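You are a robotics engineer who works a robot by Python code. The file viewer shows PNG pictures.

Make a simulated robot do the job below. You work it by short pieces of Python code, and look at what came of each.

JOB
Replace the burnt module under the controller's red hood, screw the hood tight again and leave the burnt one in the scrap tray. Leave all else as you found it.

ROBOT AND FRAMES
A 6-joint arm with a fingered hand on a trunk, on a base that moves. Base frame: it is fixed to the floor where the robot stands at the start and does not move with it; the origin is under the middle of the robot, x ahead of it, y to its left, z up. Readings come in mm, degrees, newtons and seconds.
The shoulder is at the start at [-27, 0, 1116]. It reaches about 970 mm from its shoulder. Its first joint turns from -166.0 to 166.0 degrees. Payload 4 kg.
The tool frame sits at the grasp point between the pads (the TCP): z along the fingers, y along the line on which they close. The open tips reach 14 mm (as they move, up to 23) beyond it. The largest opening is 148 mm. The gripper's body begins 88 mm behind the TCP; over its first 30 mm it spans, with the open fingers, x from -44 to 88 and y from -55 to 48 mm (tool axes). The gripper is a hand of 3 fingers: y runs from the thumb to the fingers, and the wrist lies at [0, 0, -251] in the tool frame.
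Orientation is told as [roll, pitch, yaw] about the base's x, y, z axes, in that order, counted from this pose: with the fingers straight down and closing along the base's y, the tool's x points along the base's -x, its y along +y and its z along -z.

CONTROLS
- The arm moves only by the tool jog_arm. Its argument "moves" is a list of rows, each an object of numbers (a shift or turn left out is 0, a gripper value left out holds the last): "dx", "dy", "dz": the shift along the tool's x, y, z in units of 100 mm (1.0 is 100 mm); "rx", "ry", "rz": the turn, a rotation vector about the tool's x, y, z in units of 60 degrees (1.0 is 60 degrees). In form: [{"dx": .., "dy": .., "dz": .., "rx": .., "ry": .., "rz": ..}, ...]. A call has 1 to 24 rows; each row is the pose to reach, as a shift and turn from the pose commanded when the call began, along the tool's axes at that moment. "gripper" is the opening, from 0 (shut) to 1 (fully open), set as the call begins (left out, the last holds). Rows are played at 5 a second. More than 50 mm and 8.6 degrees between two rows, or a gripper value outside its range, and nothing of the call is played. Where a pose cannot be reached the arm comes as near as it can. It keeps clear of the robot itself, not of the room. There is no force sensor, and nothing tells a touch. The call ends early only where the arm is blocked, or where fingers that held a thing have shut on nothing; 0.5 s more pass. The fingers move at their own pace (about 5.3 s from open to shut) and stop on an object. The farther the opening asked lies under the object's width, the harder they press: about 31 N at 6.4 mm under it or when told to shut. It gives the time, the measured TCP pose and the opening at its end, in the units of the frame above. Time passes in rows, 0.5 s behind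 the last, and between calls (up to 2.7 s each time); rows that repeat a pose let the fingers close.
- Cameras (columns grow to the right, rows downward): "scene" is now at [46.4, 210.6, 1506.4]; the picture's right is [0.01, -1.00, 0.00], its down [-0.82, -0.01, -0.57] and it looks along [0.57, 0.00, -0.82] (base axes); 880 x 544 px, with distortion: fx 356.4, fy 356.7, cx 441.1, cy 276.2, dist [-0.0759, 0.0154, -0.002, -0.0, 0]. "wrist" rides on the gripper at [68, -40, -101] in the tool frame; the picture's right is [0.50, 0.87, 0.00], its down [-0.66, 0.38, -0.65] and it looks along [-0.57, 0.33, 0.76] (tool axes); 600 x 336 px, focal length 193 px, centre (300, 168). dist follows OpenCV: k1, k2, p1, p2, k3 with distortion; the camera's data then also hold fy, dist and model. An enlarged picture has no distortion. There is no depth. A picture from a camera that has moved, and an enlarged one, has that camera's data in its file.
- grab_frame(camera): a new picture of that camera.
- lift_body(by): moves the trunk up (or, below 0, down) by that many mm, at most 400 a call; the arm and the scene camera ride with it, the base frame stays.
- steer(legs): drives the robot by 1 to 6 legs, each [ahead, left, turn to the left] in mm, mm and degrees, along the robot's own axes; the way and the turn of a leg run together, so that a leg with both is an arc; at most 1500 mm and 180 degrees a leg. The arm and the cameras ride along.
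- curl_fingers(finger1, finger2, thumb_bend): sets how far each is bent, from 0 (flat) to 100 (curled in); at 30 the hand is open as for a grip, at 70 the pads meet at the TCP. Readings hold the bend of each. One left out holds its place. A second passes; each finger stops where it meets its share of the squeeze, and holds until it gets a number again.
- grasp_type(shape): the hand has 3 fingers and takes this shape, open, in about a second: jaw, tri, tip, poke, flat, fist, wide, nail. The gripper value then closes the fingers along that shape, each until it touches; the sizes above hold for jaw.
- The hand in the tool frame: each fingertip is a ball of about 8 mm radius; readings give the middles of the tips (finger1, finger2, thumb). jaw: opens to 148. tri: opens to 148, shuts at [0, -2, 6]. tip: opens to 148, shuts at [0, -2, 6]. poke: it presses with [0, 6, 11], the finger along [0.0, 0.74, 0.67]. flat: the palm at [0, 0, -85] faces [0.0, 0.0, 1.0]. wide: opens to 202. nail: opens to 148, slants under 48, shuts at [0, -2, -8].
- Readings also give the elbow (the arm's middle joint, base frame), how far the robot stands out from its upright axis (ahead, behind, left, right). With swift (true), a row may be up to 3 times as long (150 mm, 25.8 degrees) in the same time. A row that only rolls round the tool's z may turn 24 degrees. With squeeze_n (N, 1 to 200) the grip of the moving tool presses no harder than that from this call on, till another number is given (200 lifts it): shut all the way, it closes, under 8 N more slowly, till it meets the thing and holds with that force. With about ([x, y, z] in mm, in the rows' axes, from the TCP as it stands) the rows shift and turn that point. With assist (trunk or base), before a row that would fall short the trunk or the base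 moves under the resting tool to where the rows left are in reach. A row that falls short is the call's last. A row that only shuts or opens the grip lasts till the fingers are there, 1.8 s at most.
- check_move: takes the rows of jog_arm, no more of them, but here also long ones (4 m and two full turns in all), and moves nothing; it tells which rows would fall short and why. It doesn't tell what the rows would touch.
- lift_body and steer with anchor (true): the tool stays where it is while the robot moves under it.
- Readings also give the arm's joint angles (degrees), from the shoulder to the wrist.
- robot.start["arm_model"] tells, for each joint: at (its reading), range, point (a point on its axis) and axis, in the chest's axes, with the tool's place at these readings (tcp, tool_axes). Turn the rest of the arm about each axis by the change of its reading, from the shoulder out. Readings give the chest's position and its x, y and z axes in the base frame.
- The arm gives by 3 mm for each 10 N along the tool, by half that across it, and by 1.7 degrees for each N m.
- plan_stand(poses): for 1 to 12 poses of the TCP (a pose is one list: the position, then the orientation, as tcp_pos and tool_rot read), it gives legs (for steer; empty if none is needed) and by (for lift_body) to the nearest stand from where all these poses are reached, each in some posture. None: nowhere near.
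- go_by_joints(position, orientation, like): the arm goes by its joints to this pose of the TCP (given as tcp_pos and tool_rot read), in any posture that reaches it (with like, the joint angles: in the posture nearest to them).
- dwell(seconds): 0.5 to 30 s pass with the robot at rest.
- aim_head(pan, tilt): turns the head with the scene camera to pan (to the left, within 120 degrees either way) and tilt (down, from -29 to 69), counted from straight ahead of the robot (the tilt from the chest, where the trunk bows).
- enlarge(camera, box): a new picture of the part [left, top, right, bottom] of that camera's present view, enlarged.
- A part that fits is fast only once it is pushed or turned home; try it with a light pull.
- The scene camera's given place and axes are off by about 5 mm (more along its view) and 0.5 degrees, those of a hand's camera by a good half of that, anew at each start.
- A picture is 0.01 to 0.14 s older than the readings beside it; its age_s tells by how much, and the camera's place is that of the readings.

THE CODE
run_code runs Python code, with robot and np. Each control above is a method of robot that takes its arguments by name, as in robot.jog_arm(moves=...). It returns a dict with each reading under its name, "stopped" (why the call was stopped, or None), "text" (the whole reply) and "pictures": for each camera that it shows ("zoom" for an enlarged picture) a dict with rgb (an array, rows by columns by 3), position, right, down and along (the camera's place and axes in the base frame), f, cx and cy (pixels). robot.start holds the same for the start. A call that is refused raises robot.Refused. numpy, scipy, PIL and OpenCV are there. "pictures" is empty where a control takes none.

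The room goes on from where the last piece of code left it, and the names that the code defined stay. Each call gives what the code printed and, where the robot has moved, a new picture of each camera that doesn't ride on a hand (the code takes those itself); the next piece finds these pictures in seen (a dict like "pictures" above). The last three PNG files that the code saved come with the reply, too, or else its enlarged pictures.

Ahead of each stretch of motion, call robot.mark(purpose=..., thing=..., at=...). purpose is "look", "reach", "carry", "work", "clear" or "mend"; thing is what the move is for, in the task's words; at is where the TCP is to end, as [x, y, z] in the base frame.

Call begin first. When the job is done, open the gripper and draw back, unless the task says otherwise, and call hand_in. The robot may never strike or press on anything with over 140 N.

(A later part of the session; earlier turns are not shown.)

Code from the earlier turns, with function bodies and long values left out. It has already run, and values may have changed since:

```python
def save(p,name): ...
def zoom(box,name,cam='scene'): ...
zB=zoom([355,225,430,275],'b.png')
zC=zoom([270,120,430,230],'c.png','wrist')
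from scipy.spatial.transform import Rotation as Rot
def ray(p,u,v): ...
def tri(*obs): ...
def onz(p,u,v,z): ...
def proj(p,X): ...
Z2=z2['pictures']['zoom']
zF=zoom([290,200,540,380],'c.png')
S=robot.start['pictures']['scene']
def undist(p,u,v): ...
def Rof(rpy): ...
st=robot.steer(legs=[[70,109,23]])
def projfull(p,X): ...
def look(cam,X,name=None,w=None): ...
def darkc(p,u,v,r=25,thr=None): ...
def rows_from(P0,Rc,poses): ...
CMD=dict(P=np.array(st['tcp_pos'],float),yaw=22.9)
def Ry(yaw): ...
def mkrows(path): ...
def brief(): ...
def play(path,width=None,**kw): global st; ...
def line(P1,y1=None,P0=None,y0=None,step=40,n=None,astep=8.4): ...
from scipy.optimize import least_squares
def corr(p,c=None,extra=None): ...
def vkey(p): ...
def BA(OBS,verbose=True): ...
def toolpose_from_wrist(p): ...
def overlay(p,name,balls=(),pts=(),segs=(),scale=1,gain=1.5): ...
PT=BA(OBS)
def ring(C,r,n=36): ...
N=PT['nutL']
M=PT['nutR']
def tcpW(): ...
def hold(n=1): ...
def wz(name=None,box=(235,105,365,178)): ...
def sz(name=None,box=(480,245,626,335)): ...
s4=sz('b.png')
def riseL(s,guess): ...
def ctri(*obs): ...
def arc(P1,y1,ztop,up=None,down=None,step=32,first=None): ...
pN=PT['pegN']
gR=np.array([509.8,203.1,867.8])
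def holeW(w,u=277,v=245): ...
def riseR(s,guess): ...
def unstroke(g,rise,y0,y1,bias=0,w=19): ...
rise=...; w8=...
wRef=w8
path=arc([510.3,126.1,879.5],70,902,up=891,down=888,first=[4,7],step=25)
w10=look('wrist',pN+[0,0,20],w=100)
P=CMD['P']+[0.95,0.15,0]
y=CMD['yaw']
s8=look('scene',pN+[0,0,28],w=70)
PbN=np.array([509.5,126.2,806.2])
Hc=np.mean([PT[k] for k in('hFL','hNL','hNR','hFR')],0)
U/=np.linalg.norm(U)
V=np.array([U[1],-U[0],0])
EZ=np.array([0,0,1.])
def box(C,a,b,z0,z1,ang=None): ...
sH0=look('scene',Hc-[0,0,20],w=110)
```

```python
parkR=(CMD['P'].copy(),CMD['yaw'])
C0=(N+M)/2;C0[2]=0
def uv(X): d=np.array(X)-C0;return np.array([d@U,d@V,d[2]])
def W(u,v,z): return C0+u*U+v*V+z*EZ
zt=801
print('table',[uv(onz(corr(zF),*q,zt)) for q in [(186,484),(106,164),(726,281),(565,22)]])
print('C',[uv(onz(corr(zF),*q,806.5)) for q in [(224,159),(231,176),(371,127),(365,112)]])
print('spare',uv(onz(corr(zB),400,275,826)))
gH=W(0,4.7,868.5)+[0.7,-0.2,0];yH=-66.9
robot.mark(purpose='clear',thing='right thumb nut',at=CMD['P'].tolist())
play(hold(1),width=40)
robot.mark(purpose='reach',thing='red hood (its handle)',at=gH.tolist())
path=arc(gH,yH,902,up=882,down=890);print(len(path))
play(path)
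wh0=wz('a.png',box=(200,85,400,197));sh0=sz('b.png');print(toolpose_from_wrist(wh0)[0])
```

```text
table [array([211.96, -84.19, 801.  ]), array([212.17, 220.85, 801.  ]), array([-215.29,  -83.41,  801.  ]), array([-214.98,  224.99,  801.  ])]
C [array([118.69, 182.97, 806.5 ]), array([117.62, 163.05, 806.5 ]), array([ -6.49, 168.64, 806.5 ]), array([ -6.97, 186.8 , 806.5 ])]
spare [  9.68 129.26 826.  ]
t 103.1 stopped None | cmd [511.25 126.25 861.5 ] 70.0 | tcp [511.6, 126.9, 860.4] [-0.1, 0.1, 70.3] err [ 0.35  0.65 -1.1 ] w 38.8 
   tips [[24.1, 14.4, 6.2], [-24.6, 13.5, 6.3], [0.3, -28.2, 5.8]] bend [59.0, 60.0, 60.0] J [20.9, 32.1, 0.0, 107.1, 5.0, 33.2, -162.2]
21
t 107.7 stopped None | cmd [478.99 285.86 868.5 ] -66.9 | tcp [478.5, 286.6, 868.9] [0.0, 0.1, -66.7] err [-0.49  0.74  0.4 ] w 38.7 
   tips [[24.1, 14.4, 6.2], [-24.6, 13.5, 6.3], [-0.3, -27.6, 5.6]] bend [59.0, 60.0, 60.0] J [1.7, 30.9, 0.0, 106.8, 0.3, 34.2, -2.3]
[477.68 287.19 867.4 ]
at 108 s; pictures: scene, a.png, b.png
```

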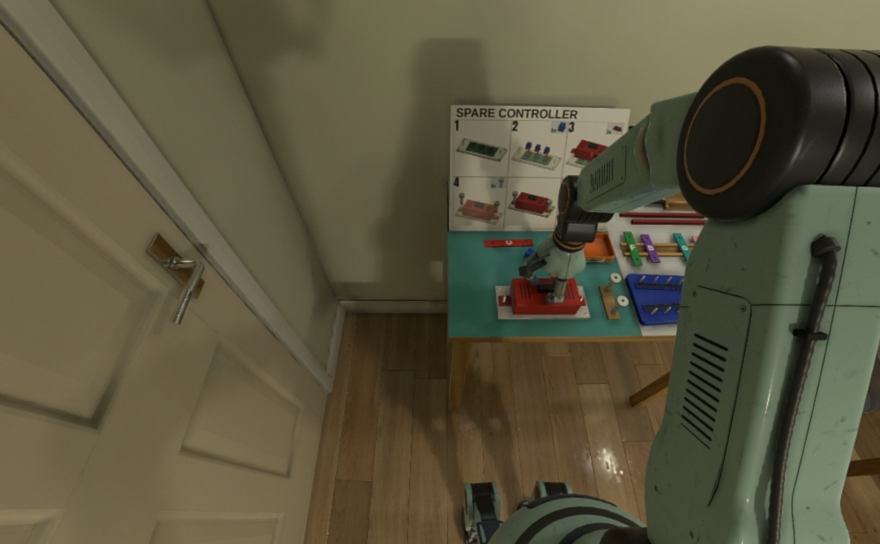

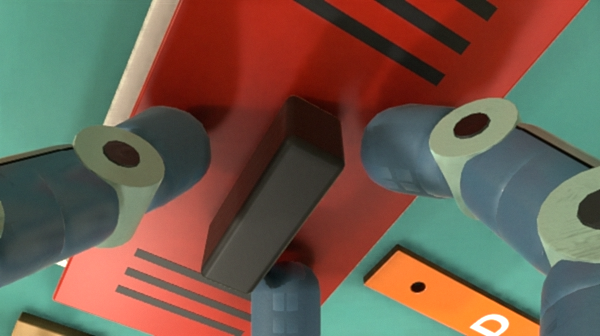

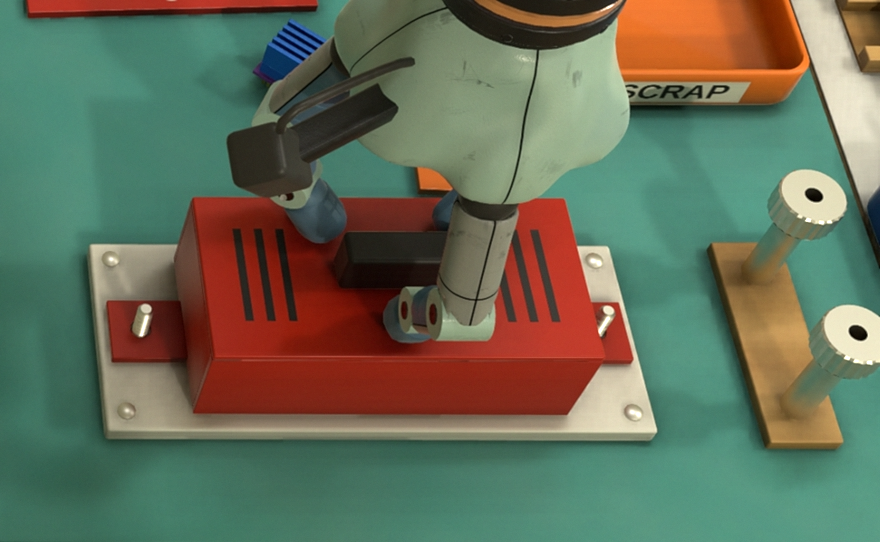

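```python
play(hold(1),width=17)
wh1=wz('a.png',box=(200,85,400,197));sh1=sz('b.png');print(toolpose_from_wrist(wh1)[0])
wh1b=wz('c.png',box=(250,0,410,90))
```

```text
t 109.0 stopped None | cmd [478.99 285.86 868.5 ] -66.9 | tcp [478.3, 286.5, 868.9] [0.0, 0.1, -66.6] err [-0.69  0.64  0.4 ] w 24.2 
   tips [[5.1, 8.7, 0.4], [-6.1, 8.3, 0.5], [0.4, -16.2, 4.3]] bend [72.0, 71.0, 64.0] J [1.7, 30.8, 0.0, 106.9, 0.4, 34.2, -2.4]
[477.58 287.08 867.51]
at 109 s; pictures: scene, a.png, b.png, c.png
```

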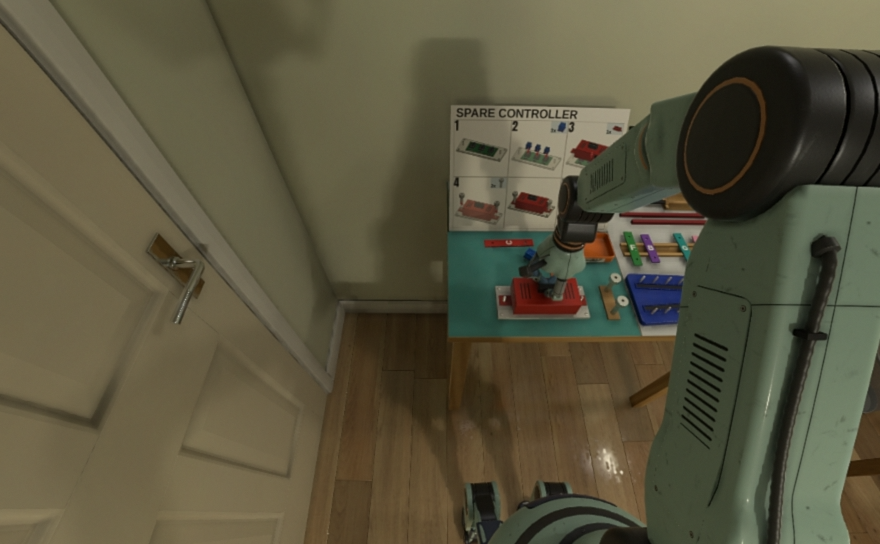

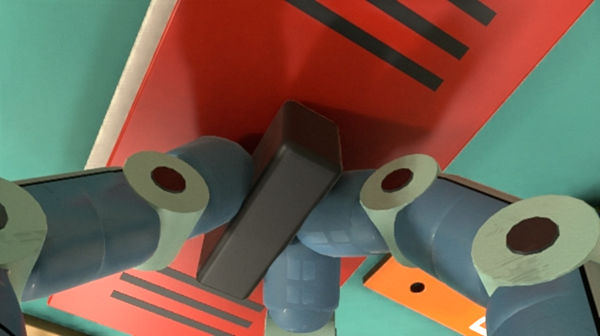

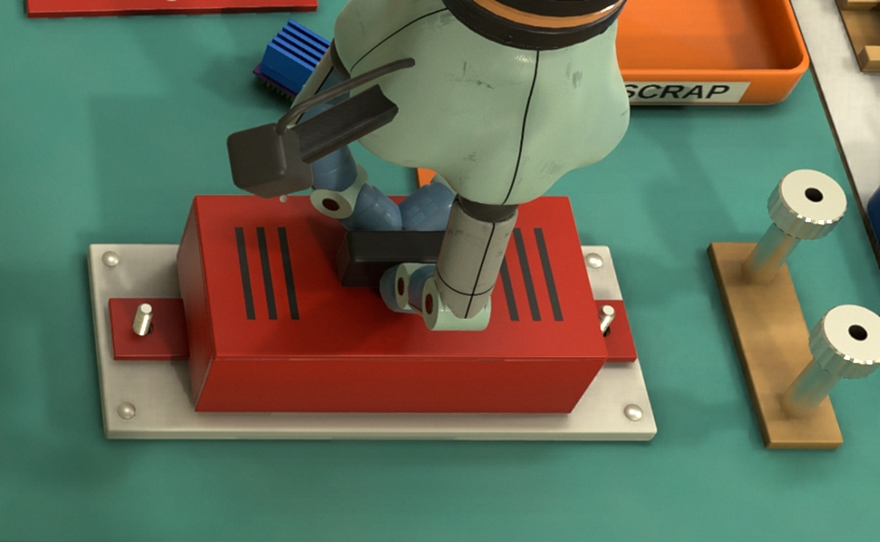

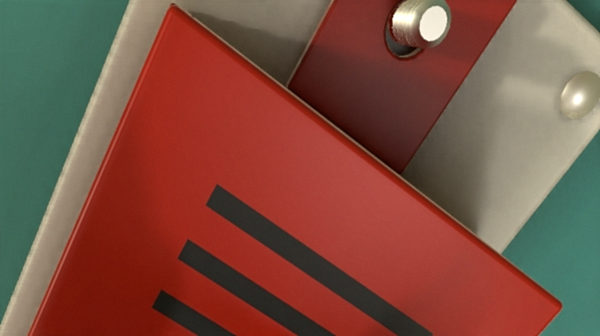

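```python
parkH=W(158,95,861)
robot.mark(purpose='carry',thing='red hood to a free place on the mat',at=parkH.tolist())
P=CMD['P'];y=CMD['yaw']
play([(P+[0,0,4],y),(P+[0,0,10],y)])
wh2=wz('a.png',box=(200,85,400,197));sh2=sz('b.png');print(toolpose_from_wrist(wh2)[0])
wh2b=wz('c.png',box=(250,0,410,90))
```

```text
t 109.8 stopped None | cmd [478.99 285.86 878.5 ] -66.9 | tcp [479.0, 287.0, 879.1] [0.1, 0.1, -66.6] err [0.01 1.14 0.6 ] w 24.1 
   tips [[5.1, 8.7, 0.4], [-6.1, 8.3, 0.5], [0.4, -16.2, 4.3]] bend [72.0, 72.0, 64.0] J [1.7, 29.7, 0.0, 106.9, 0.4, 35.3, -2.4]
[477.25 285.67 878.19]
at 110 s; pictures: scene, a.png, b.png, c.png
```

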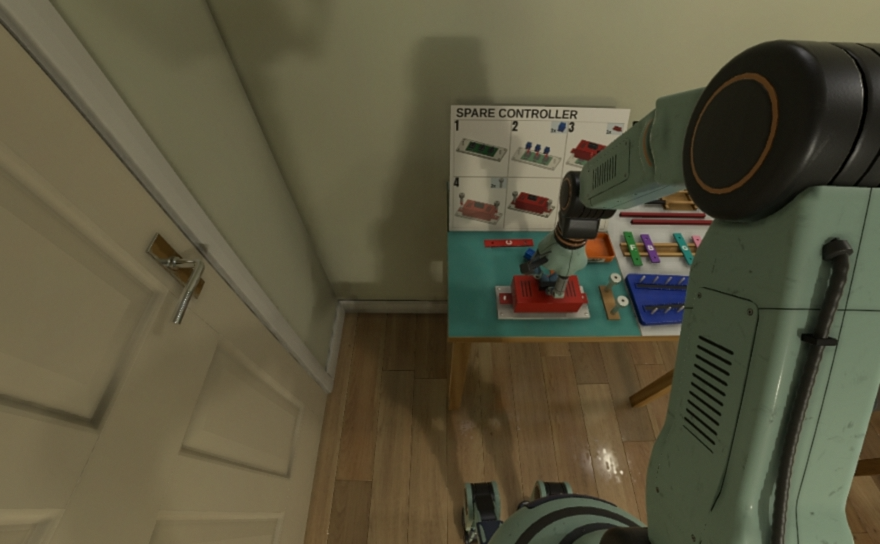

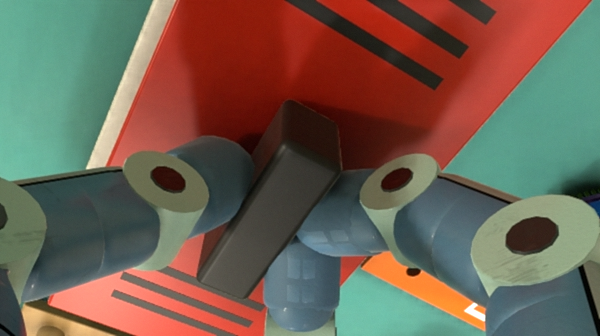

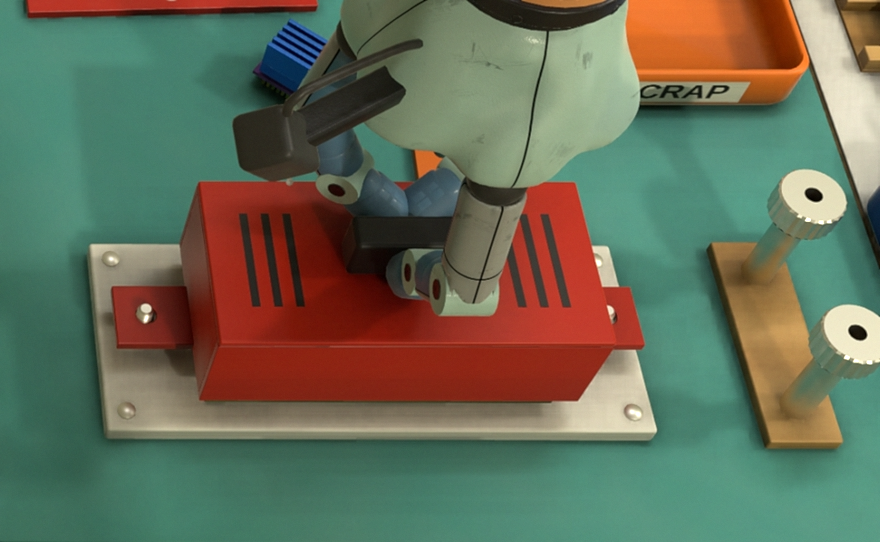

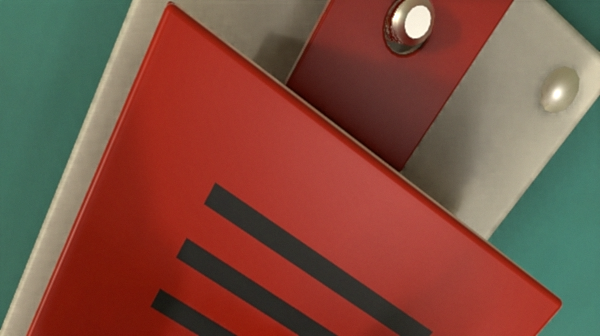

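```python
def zat(p,u,v,XY):
    o,d=ray(corr(p),u,v);t=((np.array(XY[:2])-o[:2])@d[:2])/(d[:2]@d[:2]);return o[2]+t*d[2]
zb_=zat(sH0,313/1.6,675/1.6,PT['hNL']);zb2=zat(sH0,1111/1.6,678/1.6,PT['hNR']);print('hood top',zat(sH0,355/1.6,558/1.6,PT['hNL']),'bottom',zb_,zb2)
pc=onz(corr(sH0),125/1.6,710/1.6,zb_);ztab=zat(sH0,124/1.6,728/1.6,pc);print(uv(pc),ztab)
drop=zb_-ztab;print(drop);assert 4<drop<9
parkH=W(158,70,868.5-drop-0.8)
path=arc(parkH+[0,0,5],-156.9,932,up=918,down=900)+[(parkH,-156.9)];print(len(path))
play(path)
wh3=wz('a.png',box=(200,85,400,197));sh3=sz('b.png',box=(430,225,600,335));print(toolpose_from_wrist(wh3)[0])
sm=look('scene',W(0,0,825),w=75);overlay(sm,'c.png',scale=1.5)
```

```text
hood top 850.4187213789531 bottom 808.8180932575814 808.9318163815952
[104.37 -41.42 808.82] 802.462862864372
6.355230393209354
16
t 113.4 stopped None | cmd [476.31 457.01 861.34] -156.9 | tcp [476.1, 457.7, 860.5] [-0.2, 0.0, -156.8] err [-0.21  0.69 -0.84] w 24.1 
   tips [[5.1, 8.7, 0.4], [-6.1, 8.3, 0.5], [0.4, -16.2, 4.3]] bend [72.0, 72.0, 64.0] J [-14.6, 40.7, 0.0, 87.6, -2.5, 43.7, 105.9]
[475.41 457.73 860.91]
at 113 s; pictures: scene, a.png, b.png, c.png
```

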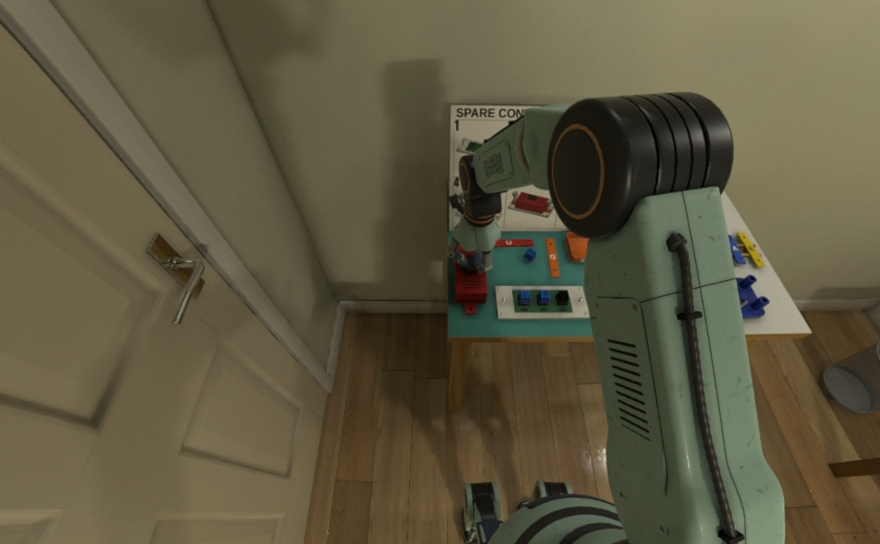

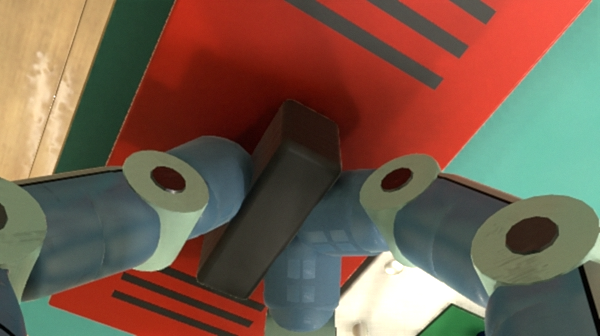

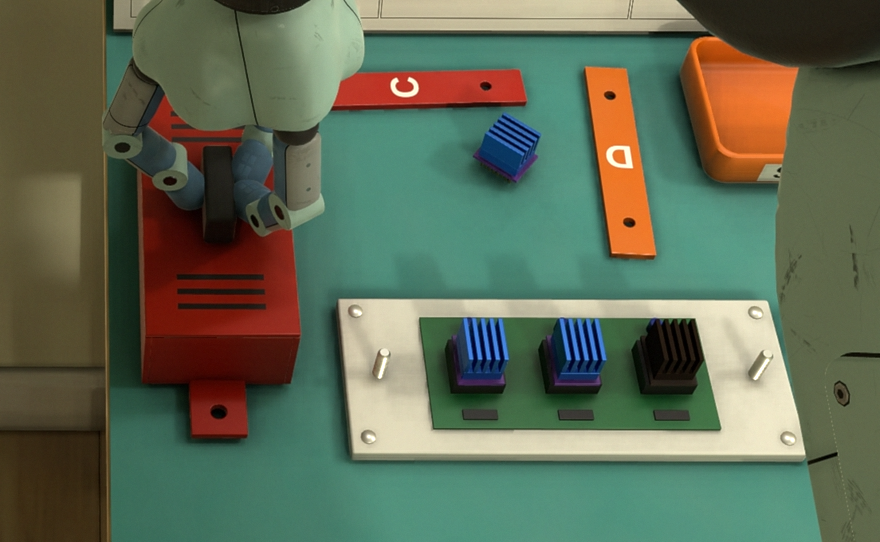

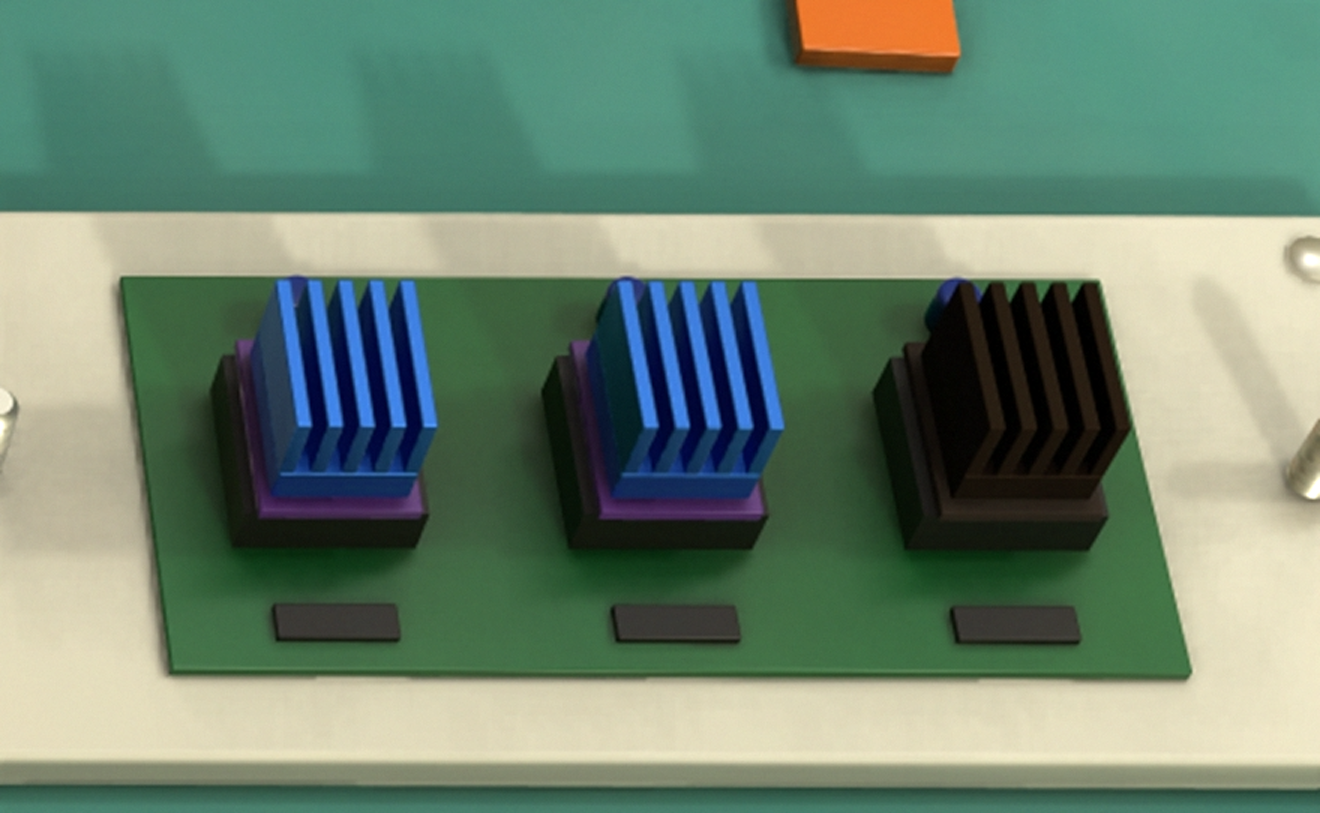

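```python
q=corr(sm)
print('rivet',uv(onz(q,1311/1.5,260/1.5,809.7)),uv(PT['rFR']))
for z in (838,840,842,844):
    for nm,c in dict(mid=[(619,282),(756,282),(783,428),(642,428)],burnt=[(960,283),(1098,283),(1130,429),(989,429)]).items():
        K=np.array([uv(onz(q,a/1.5,b/1.5,z)) for a,b in c]);print(z,nm,K.mean(0),K[0,0]-K[1,0],K[1,1]-K[2,1])
X=onz(q,642/1.5,428/1.5,840);print('fin base',zat(sm,619/1.5,474/1.5,X),'sink bottom',zat(sm,612/1.5,497/1.5,X))
print('socket bottom corners',[uv(onz(q,a/1.5,b/1.5,811.2)) for a,b in [(570,548),(752,548),(542,391),(906,549),(1089,549),(873,393)]])
X=onz(q,752/1.5,548/1.5,811.2);print('socket top',zat(sm,768/1.5,516/1.5,X))
ssp=look('scene',W(10,129,815),w=36);overlay(ssp,'a.png',scale=1.3)
sb=look('scene',W(-42,0,825),w=36);overlay(sb,'b.png',scale=1.3,gain=2.2)
```

```text
rivet [-94.51  33.68 809.7 ] [-95.36  33.81 809.72]
838 mid [ -0.2    1.02 838.  ] 17.627462644207153 21.825645264715302
838 burnt [-44.12   1.07 838.  ] 17.757778818568845 21.82338435547995
840 mid [  0.49  -0.21 840.  ] 17.57467646518932 21.760287451093667
840 burnt [-43.3   -0.16 840.  ] 17.704602402280493 21.758033312246233
842 mid [  1.18  -1.44 842.  ] 17.521890286171512 21.694929637472157
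842 burnt [-42.48  -1.39 842.  ] 17.65142598599212 21.69268226901236
844 mid [  1.86  -2.67 844.  ] 17.469104107153736 21.629571823850466
844 burnt [-41.66  -2.62 844.  ] 17.59824956970374 21.627331225778654
fin base 828.386329103506 sink bottom 822.8932561903752
socket bottom corners [array([ 12.28, -12.08, 811.2 ]), array([-11.39, -11.97, 811.2 ]), array([ 12.4 ,  11.74, 811.2 ]), array([-31.39, -12.03, 811.2 ]), array([-55.2 , -11.92, 811.2 ]), array([-31.33,  11.63, 811.2 ])]
socket top 819.4773351005349
at 113 s; pictures: a.png, b.png
```

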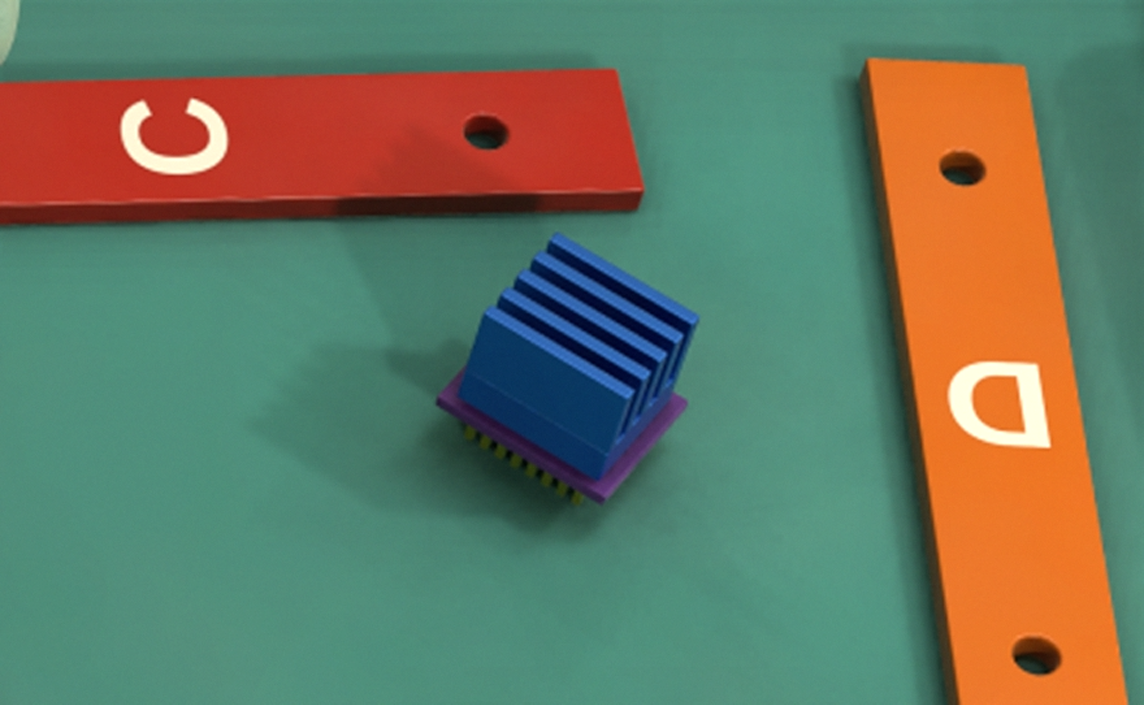

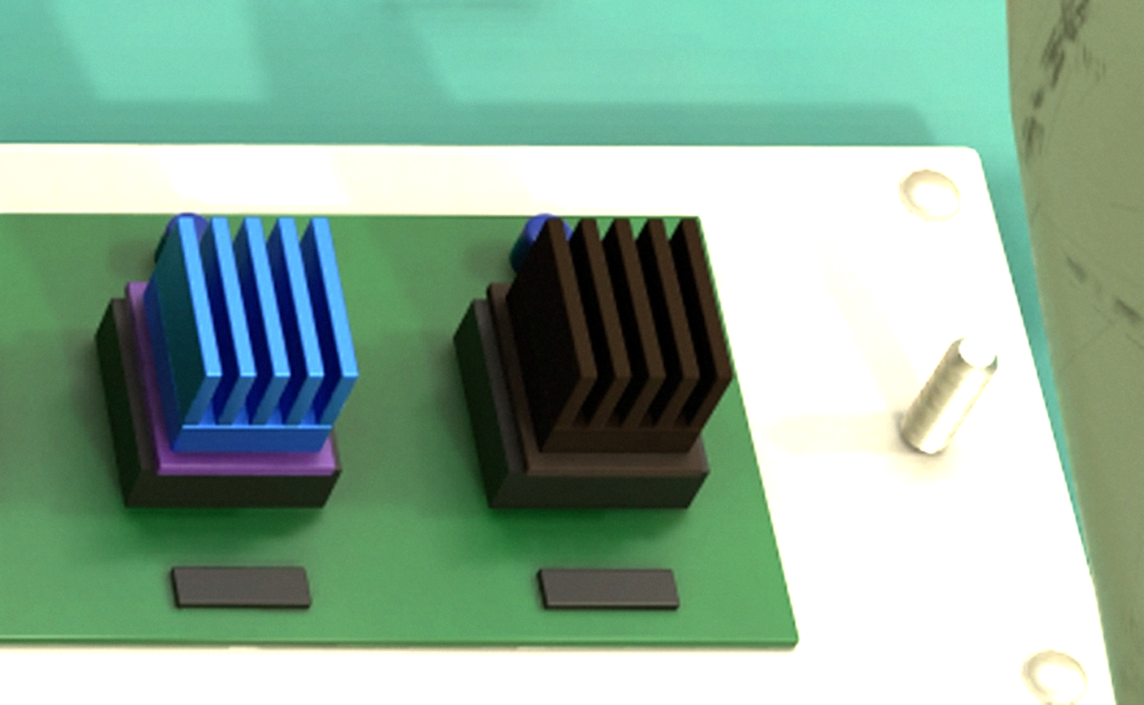

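```python
play([(CMD['P']-[0,0,1.5],CMD['yaw'])])
parkH=(CMD['P'].copy(),CMD['yaw'])
robot.mark(purpose='clear',thing='red hood',at=CMD['P'].tolist())
play(hold(1),width=38)
wh4=wz(box=(200,85,400,197));wh4b=wz(box=(250,0,410,90));print(toolpose_from_wrist(wh4)[0])
OFF=np.array([0.8,-0.4,0.4])
gB=W(-40.7,0,838.3)+OFF;yB=23.0
robot.mark(purpose='reach',thing='burnt module',at=gB.tolist())
path=arc(gB+[0,0,26],yB,897,up=879.5);print(len(path))
play(path)
wb0=look('wrist',W(-44,0,830),w=130);overlay(wb0,'a.png',segs=box(W(-44,0,0),18,22,822,840),scale=2);print(toolpose_from_wrist(wb0)[0])
sb0=sz('b.png',box=(430,225,620,342))
```

```text
t 113.9 stopped None | cmd [476.31 457.01 859.84] -156.9 | tcp [475.6, 458.1, 859.3] [0.2, 0.0, -156.8] err [-0.71  1.09 -0.54] w 24.1 
   tips [[5.1, 8.7, 0.4], [-6.1, 8.3, 0.5], [0.4, -16.2, 4.3]] bend [72.0, 72.0, 64.0] J [-14.8, 41.0, 0.0, 87.6, -3.3, 43.7, 106.7]
t 115.1 stopped None | cmd [476.31 457.01 859.84] -156.9 | tcp [475.7, 458.0, 859.8] [0.2, 0.1, -156.8] err [-0.61  0.99 -0.04] w 38.1 
   tips [[21.8, 13.0, 4.6], [-22.1, 13.2, 5.7], [0.5, -26.9, 5.5]] bend [61.0, 61.0, 60.0] J [-14.8, 40.9, 0.0, 87.6, -3.2, 43.7, 106.7]
[475.04 457.16 859.91]
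23
t 120.3 stopped None | cmd [490.75 246.38 864.7 ] 23.0 | tcp [490.6, 246.6, 863.9] [-0.1, 0.1, 23.1] err [-0.15  0.22 -0.8 ] w 38.3 
   tips [[23.3, 14.4, 6.1], [-22.1, 13.2, 5.7], [0.5, -26.9, 5.5]] bend [60.0, 60.0, 60.0] J [6.7, 31.2, 0.0, 107.1, 1.6, 33.7, -98.1]
[489.62 244.08 864.05]
at 120 s; pictures: scene, a.png, b.png
```

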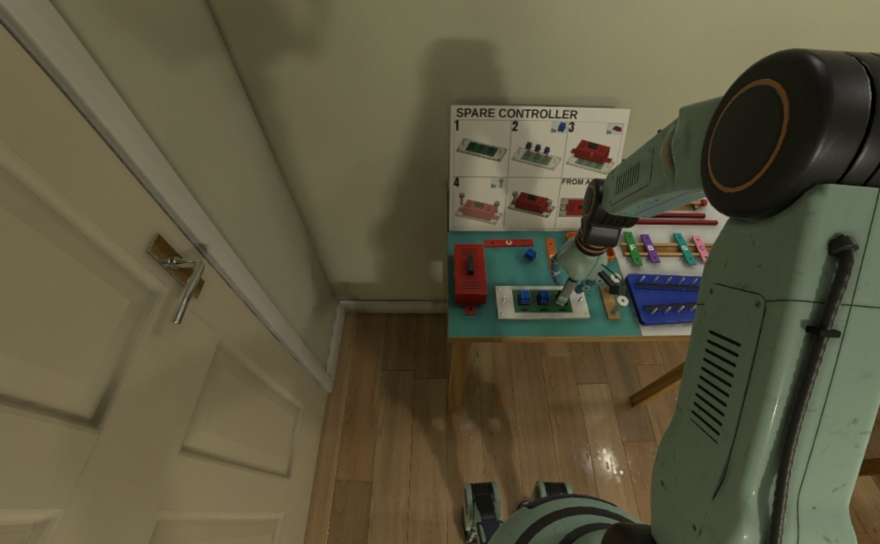

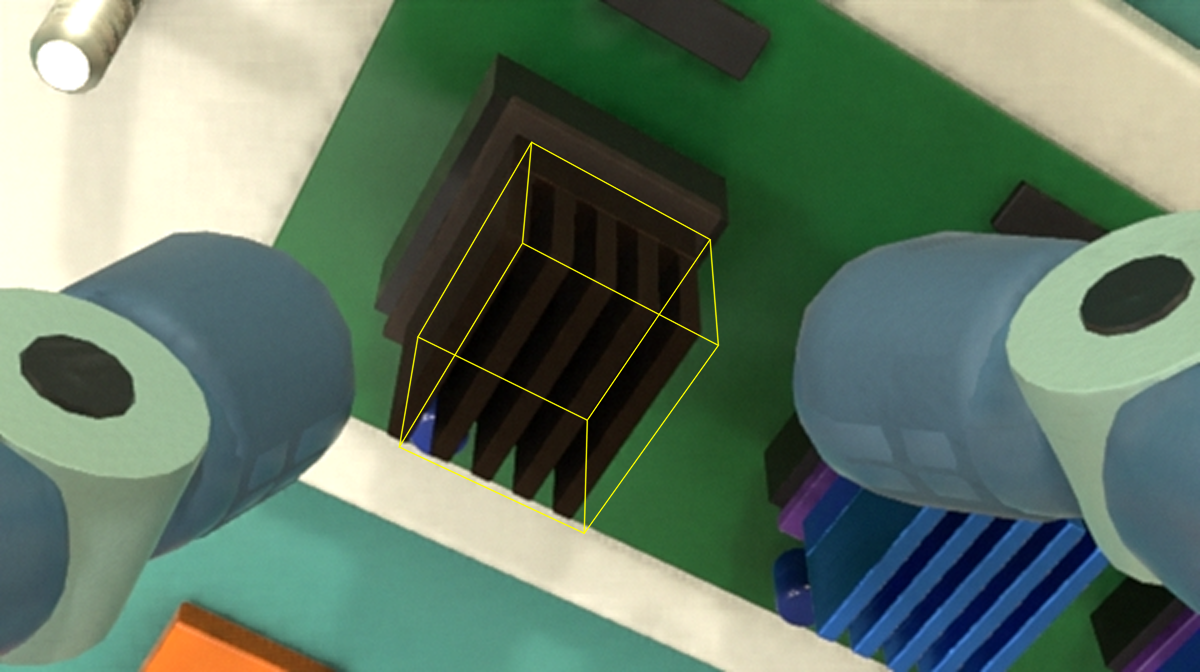

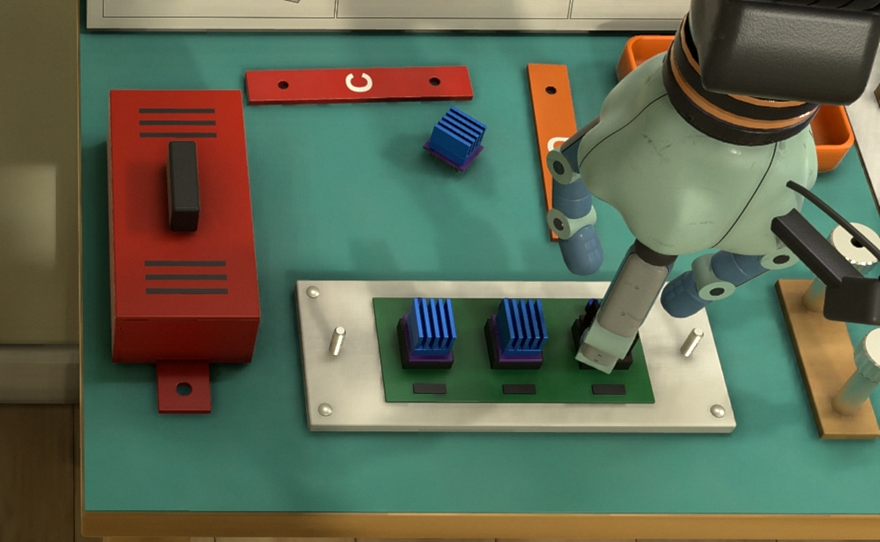

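```python
Mt=np.array([[.5,.866,0],[-.6557,.3784,-.6534],[-.5659,.3267,.7571]]).T
def wc(p):
    P,y=p.get('cmd',(CMD['P'],CMD['yaw']));Rm=Ry(y);Mw=Rm@Mt
    q=dict(p);q.update(position=P+Rm@np.array([68.4,-39.5,-101]),right=Mw[:,0],down=Mw[:,1],along=Mw[:,2]);return q
print('axis check',onz(corr(wc(wRef)),276.3,247.7,wRef['cmd'][0][2]-0.0)-wRef['cmd'][0])
wb0['cmd']=(CMD['P'].copy(),CMD['yaw'])
def fitpose(obs,x0,tilt=False,zfix=None,zs=.2):
    """obs: (picture,u,v,model point (u,v,z)); x: x,y,z,angle of V"""
    def Rm(x):
        a=np.radians(x[3]);B=np.array([[-np.sin(a),np.cos(a),0],[np.cos(a),np.sin(a),0],[0,0,1]]).T
        return Rot.from_rotvec([x[4],x[5],0],degrees=True).as_matrix()@B
    def f(x):
        r=[proj(p,x[:3]+Rm(x)@np.array(m,float))-[u,v] for p,u,v,m in obs]
        r.append(x[4:]*(0.05 if tilt else 100))
        if zfix is not None: r.append([(x[2]-zfix)/zs])
        return np.concatenate(r)
    s=least_squares(f,np.r_[x0,0,0]);return s.x,round(float(np.sqrt(np.mean(s.fun**2))),2)
q=corr(wc(wb0))
ob=[(q,388/2,433/2,(-9,11,0)),(q,571/2,520/2,(9,11,0)),(q,701/2,335/2,(9,-11,0)),(q,517/2,133/2,(-9,-11,-18)),(q,499/2,55/2,(-12,-12,-28.8)),(q,724/2,178/2,(12,-12,-28.8))]
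for zf in (None,840.4):
    x,e=fitpose(ob,[*W(-44,0,840),23],zfix=zf);print(x,e,uv(x[:3]),uv(CMD['P']))
overlay(wc(wb0),'a.png',segs=box(x,18,22,x[2]-18,x[2],x[3]),scale=2,gain=3)
```

```text
axis check [-0.58  0.45  0.  ]
[493.36 245.28 838.54  23.09  -0.     0.  ] 0.58 [-43.42   2.54 838.54] [-41.38   0.58 864.7 ]
[492.78 244.6  840.19  23.09   0.     0.  ] 0.99 [-43.81   1.75 840.19] [-41.38   0.58 864.7 ]
at 120 s; pictures: a.png
```

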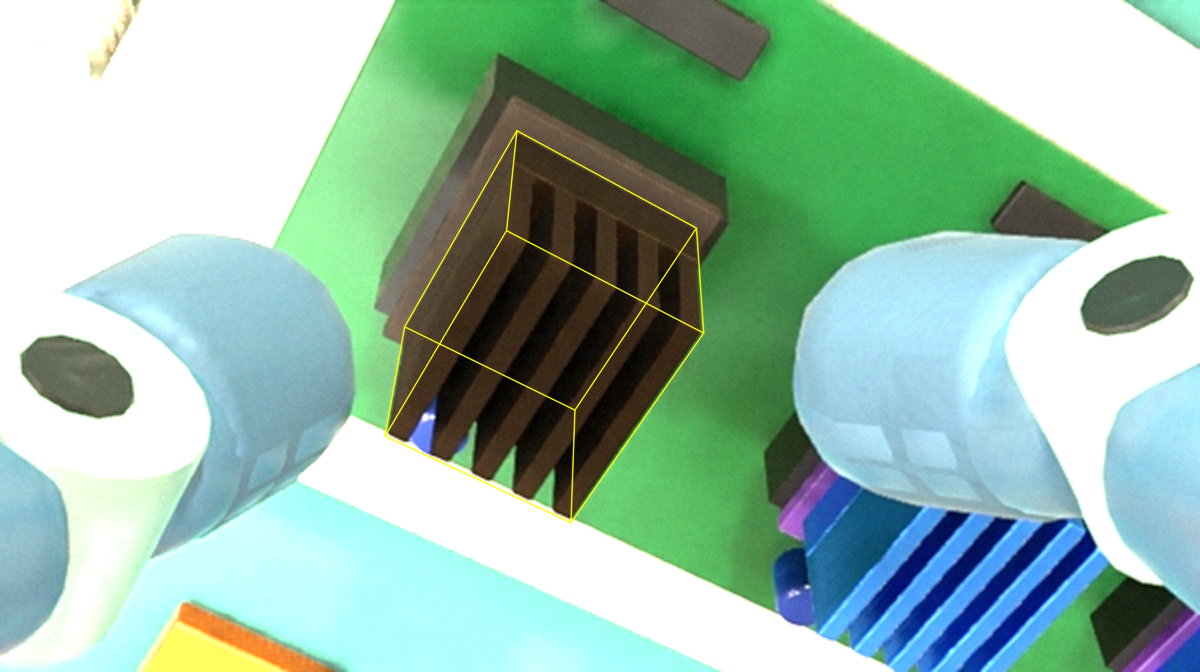

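```python
gB=W(-40.9,1.1,838.5)
play(line(gB,n=2),width=34)
wb1=wz('a.png',box=(235,100,365,173))
play(hold(1),width=19.5)
wb2=wz('b.png',box=(235,100,365,173));overlay(wc(wb1),'a.png',scale=1.5,gain=2.2);overlay(wc(wb2),'b.png',scale=1.5,gain=2.2)
sb1=sz('c.png')
```

```text
t 121.2 stopped None | cmd [491.04 247.03 838.5 ] 23.0 | tcp [490.7, 246.8, 837.9] [-0.1, 0.2, 23.0] err [-0.34 -0.23 -0.6 ] w 34.7 
   tips [[21.5, 12.9, 6.4], [-21.2, 12.6, 5.1], [0.0, -25.5, 6.1]] bend [61.0, 61.0, 61.0] J [6.5, 34.5, 0.0, 106.7, 1.7, 30.9, -97.9]
t 122.9 stopped None | cmd [491.04 247.03 838.5 ] 23.0 | tcp [491.9, 246.6, 835.9] [-0.2, 0.2, 23.0] err [ 0.86 -0.43 -2.6 ] w 24.1 
   tips [[13.7, 8.9, 4.3], [-14.1, 8.4, 4.4], [0.4, -17.2, 4.5]] bend [66.0, 66.0, 64.0] J [6.5, 34.5, 0.0, 106.8, 1.6, 30.8, -97.9]
at 123 s; pictures: scene, a.png, b.png, c.png
```

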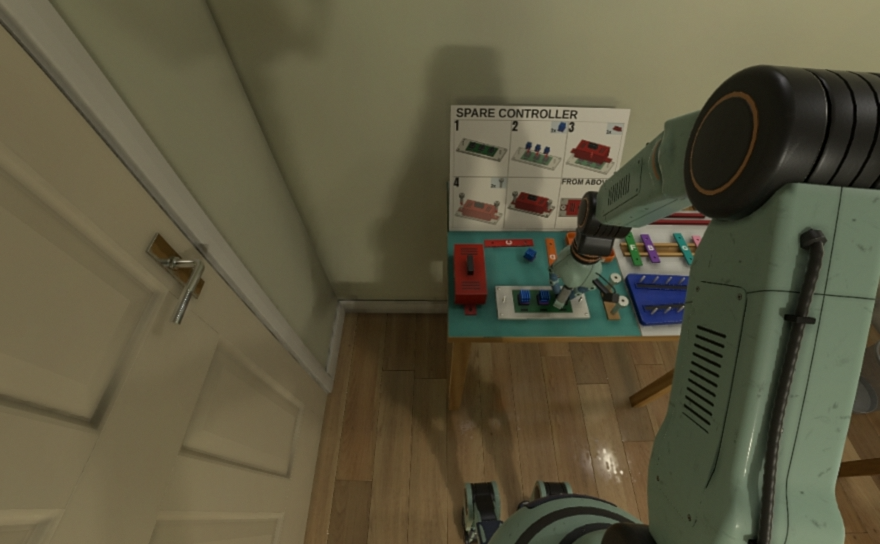

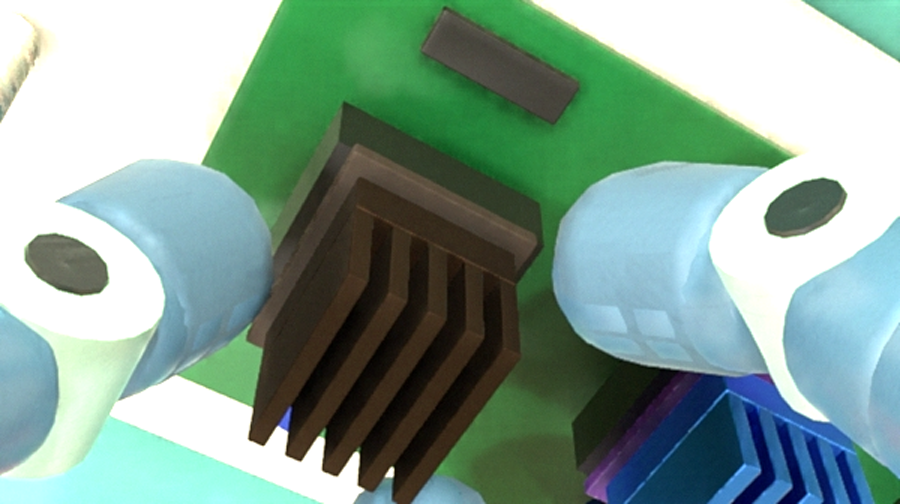

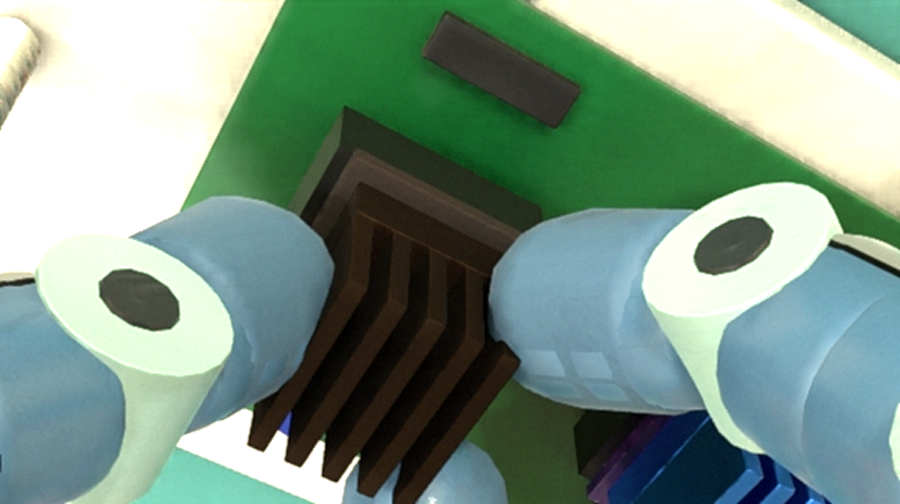

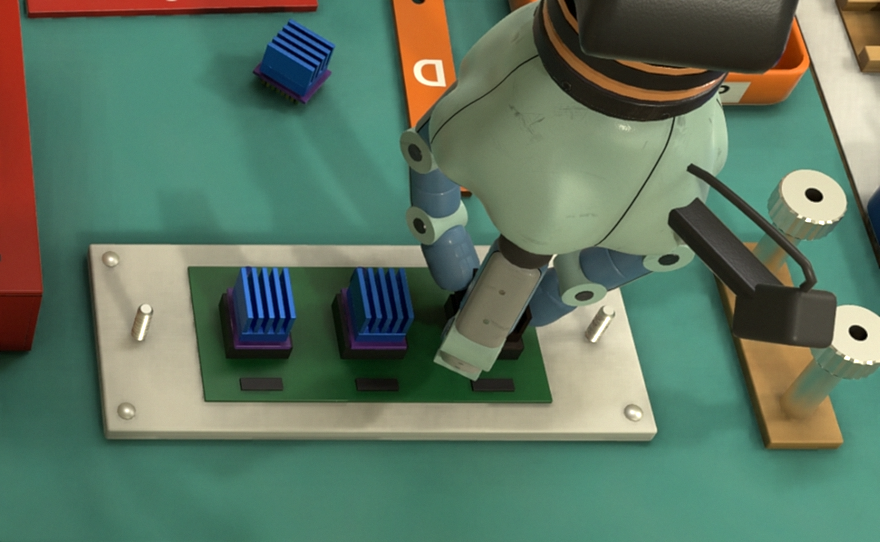

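```python
robot.mark(purpose='work',thing='pull the burnt module out of its socket',at=(gB+[0,0,17]).tolist())
play([(gB+[0,0,d],yB) for d in (3,6,9,13,17)])
wb3=wz(box=(235,100,365,173));overlay(wc(wb3),'a.png',scale=1.5,gain=2.2);print(toolpose_from_wrist(wb3)[0])
sb2=sz('b.png',box=(500,222,660,322))
print('tray',[uv(onz(corr(Z2),*q,823)) for q in [(455,82),(608,38),(654,118),(497,170)]])
```

```text
t 125.0 stopped None | cmd [491.04 247.03 855.5 ] 23.0 | tcp [491.7, 247.0, 853.6] [-0.1, 0.2, 23.0] err [ 0.66 -0.03 -1.9 ] w 24.4 
   tips [[13.7, 8.9, 4.3], [-14.1, 8.4, 4.4], [-0.1, -17.8, 5.4]] bend [66.0, 66.0, 64.0] J [6.6, 32.4, 0.0, 107.1, 1.6, 32.6, -98.0]
[489.63 245.08 854.43]
tray [array([-93.5 , 197.73, 823.  ]), array([-202.29,  195.79,  823.  ]), array([-200.27,  119.17,  823.  ]), array([-91.33, 117.71, 823.  ])]
at 125 s; pictures: scene, a.png, b.png
```

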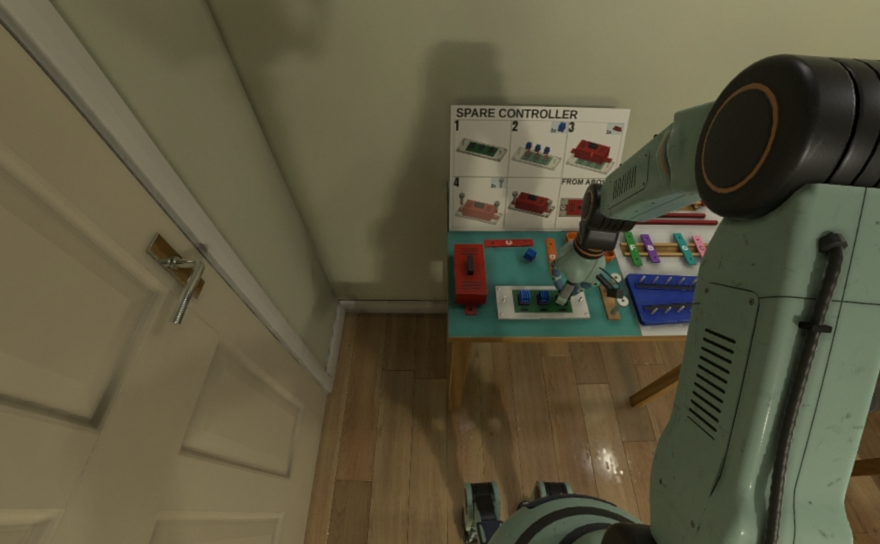

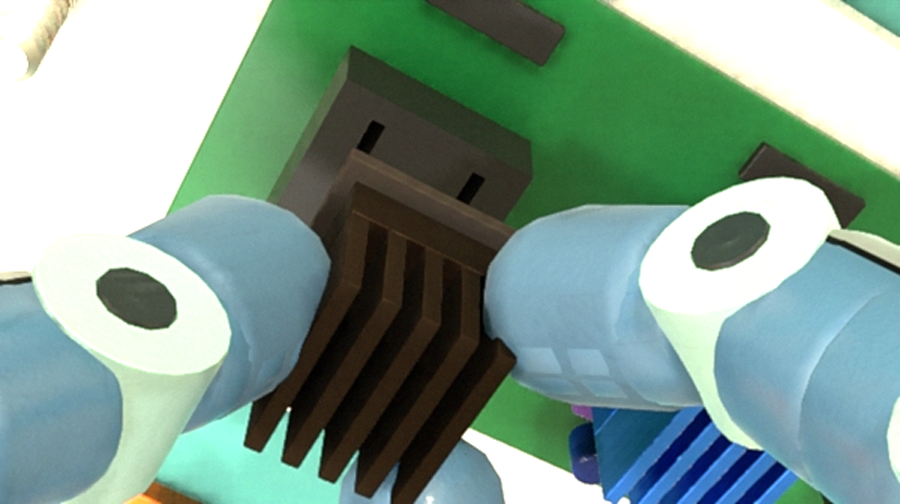

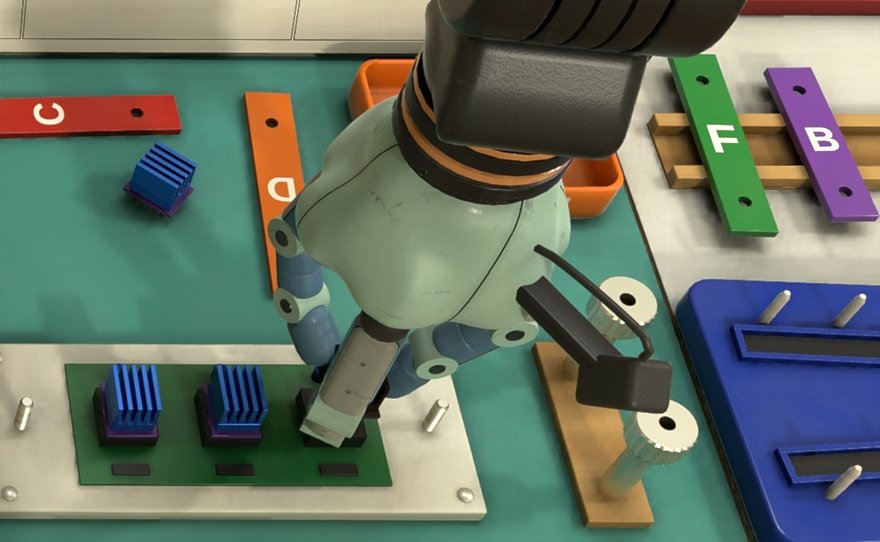

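```python
S['cam']='scene';S1=robot.grab_frame(camera='scene')['pictures']['scene'];S1['cam']='scene'
for a,b in (((256,130),(450,105)),((435,90),(630,108))):
    X,e=ctri((S,*undist(S,*a)),(S1,*undist(S1,*b)));print('sheet top',uv(X),e)
X,e=ctri((Z2,534,164),(zC,206,251));print('label top-left',uv(X),e)
X,e=ctri((Z2,620,137),(zC,125,245));print('label top-right',uv(X),e)
X,e=ctri((Z2,617,152),(zC,128,231));print('label bottom-right',uv(X),e)
for z in (820,823,826): print(z,[uv(onz(corr(s4),*q,z)) for q in [(670,80),(670,72),(510,0),(806,45)]], uv(onz(corr(s4),670,104,803)),uv(onz(corr(sb2),400,59,z)))
q=corr(ssp);k=1.3
obS=[(q,485/k,311/k,(9,-11,0)),(q,557/k,232/k,(-9,-11,0)),(q,699/k,317/k,(-9,11,0)),(q,629/k,399/k,(9,11,0)),(q,459/k,399/k,(9,-11,-18)),(q,600/k,480/k,(9,11,-18))]
q=corr(zB)
obS+=[(q,338,293,(9,-11,0)),(q,368,236,(-9,-11,0)),(q,459,258,(-9,11,0)),(q,429,316,(9,11,0))]
obS=[(p,u,v,(m[0],-m[1],m[2])) for p,u,v,m in obS]
for zf in (None,827.5):
    xS,e=fitpose(obS,[*W(10,129,827),76],zfix=zf);print(xS,e,uv(xS[:3]))
```

```text
sheet top [ 210.5   388.59 1052.82] [0.39, 0.39]
sheet top [-219.24  385.46 1054.3 ] [1.49, 1.49]
label top-left [-114.22  112.91  822.45] [0.74, 0.74]
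label top-right [-173.94  113.88  821.52] [0.16, 0.16]
label bottom-right [-172.13  113.14  808.56] [0.16, 0.16]
820 [array([-140.66,  116.  ,  820.  ]), array([-141.65,  120.17,  820.  ]), array([-82.86, 158.38, 820.  ]), array([-202. ,  134.7,  820. ])] [-146.8   116.33  803.  ] [-113.51  199.1   820.  ]
823 [array([-139.04,  113.7 ,  823.  ]), array([-140.03,  117.85,  823.  ]), array([-81.49, 155.9 , 823.  ]), array([-200.12,  132.32,  823.  ])] [-146.8   116.33  803.  ] [-112.01  196.44  823.  ]
826 [array([-137.42,  111.4 ,  826.  ]), array([-138.4 ,  115.54,  826.  ]), array([-80.13, 153.42, 826.  ]), array([-198.23,  129.94,  826.  ])] [-146.8   116.33  803.  ] [-110.51  193.78  826.  ]
[590.98 344.65 823.17  73.41  -0.     0.  ] 1.03 [  9.64 131.34 823.17]
[587.67 344.39 827.17  73.24   0.     0.  ] 1.6 [ 10.7  128.19 827.17]
at 125 s; pictures: none, as the robot has not moved
```

```python
gT=W(-142,154.5,830)
robot.mark(purpose='carry',thing='burnt module to the scrap tray',at=gT.tolist())
path=arc(gT+[0,0,6],23,885,down=862)+[(gT,23)];print(len(path))
play(path)
wt=wz('a.png',box=(200,85,400,197));stt=look('scene',gT,w=80);overlay(stt,'b.png');print(toolpose_from_wrist(wt)[0])
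sk=look('scene',W(-44,0,820),w=40);overlay(sk,'c.png',gain=2.5)
```

```text
10
t 127.5 stopped None | cmd [671.82 214.28 830.  ] 23 | tcp [673.2, 213.9, 829.7] [-0.1, 0.2, 23.0] err [ 1.38 -0.38 -0.3 ] w 24.4 
   tips [[13.9, 7.8, 3.4], [-13.4, 7.5, 4.3], [-0.1, -17.8, 5.4]] bend [66.0, 66.0, 64.0] J [13.8, 56.3, 0.0, 60.3, 2.2, 55.6, -105.0]
[671.62 213.55 829.02]
at 127 s; pictures: scene, a.png, b.png, c.png
```

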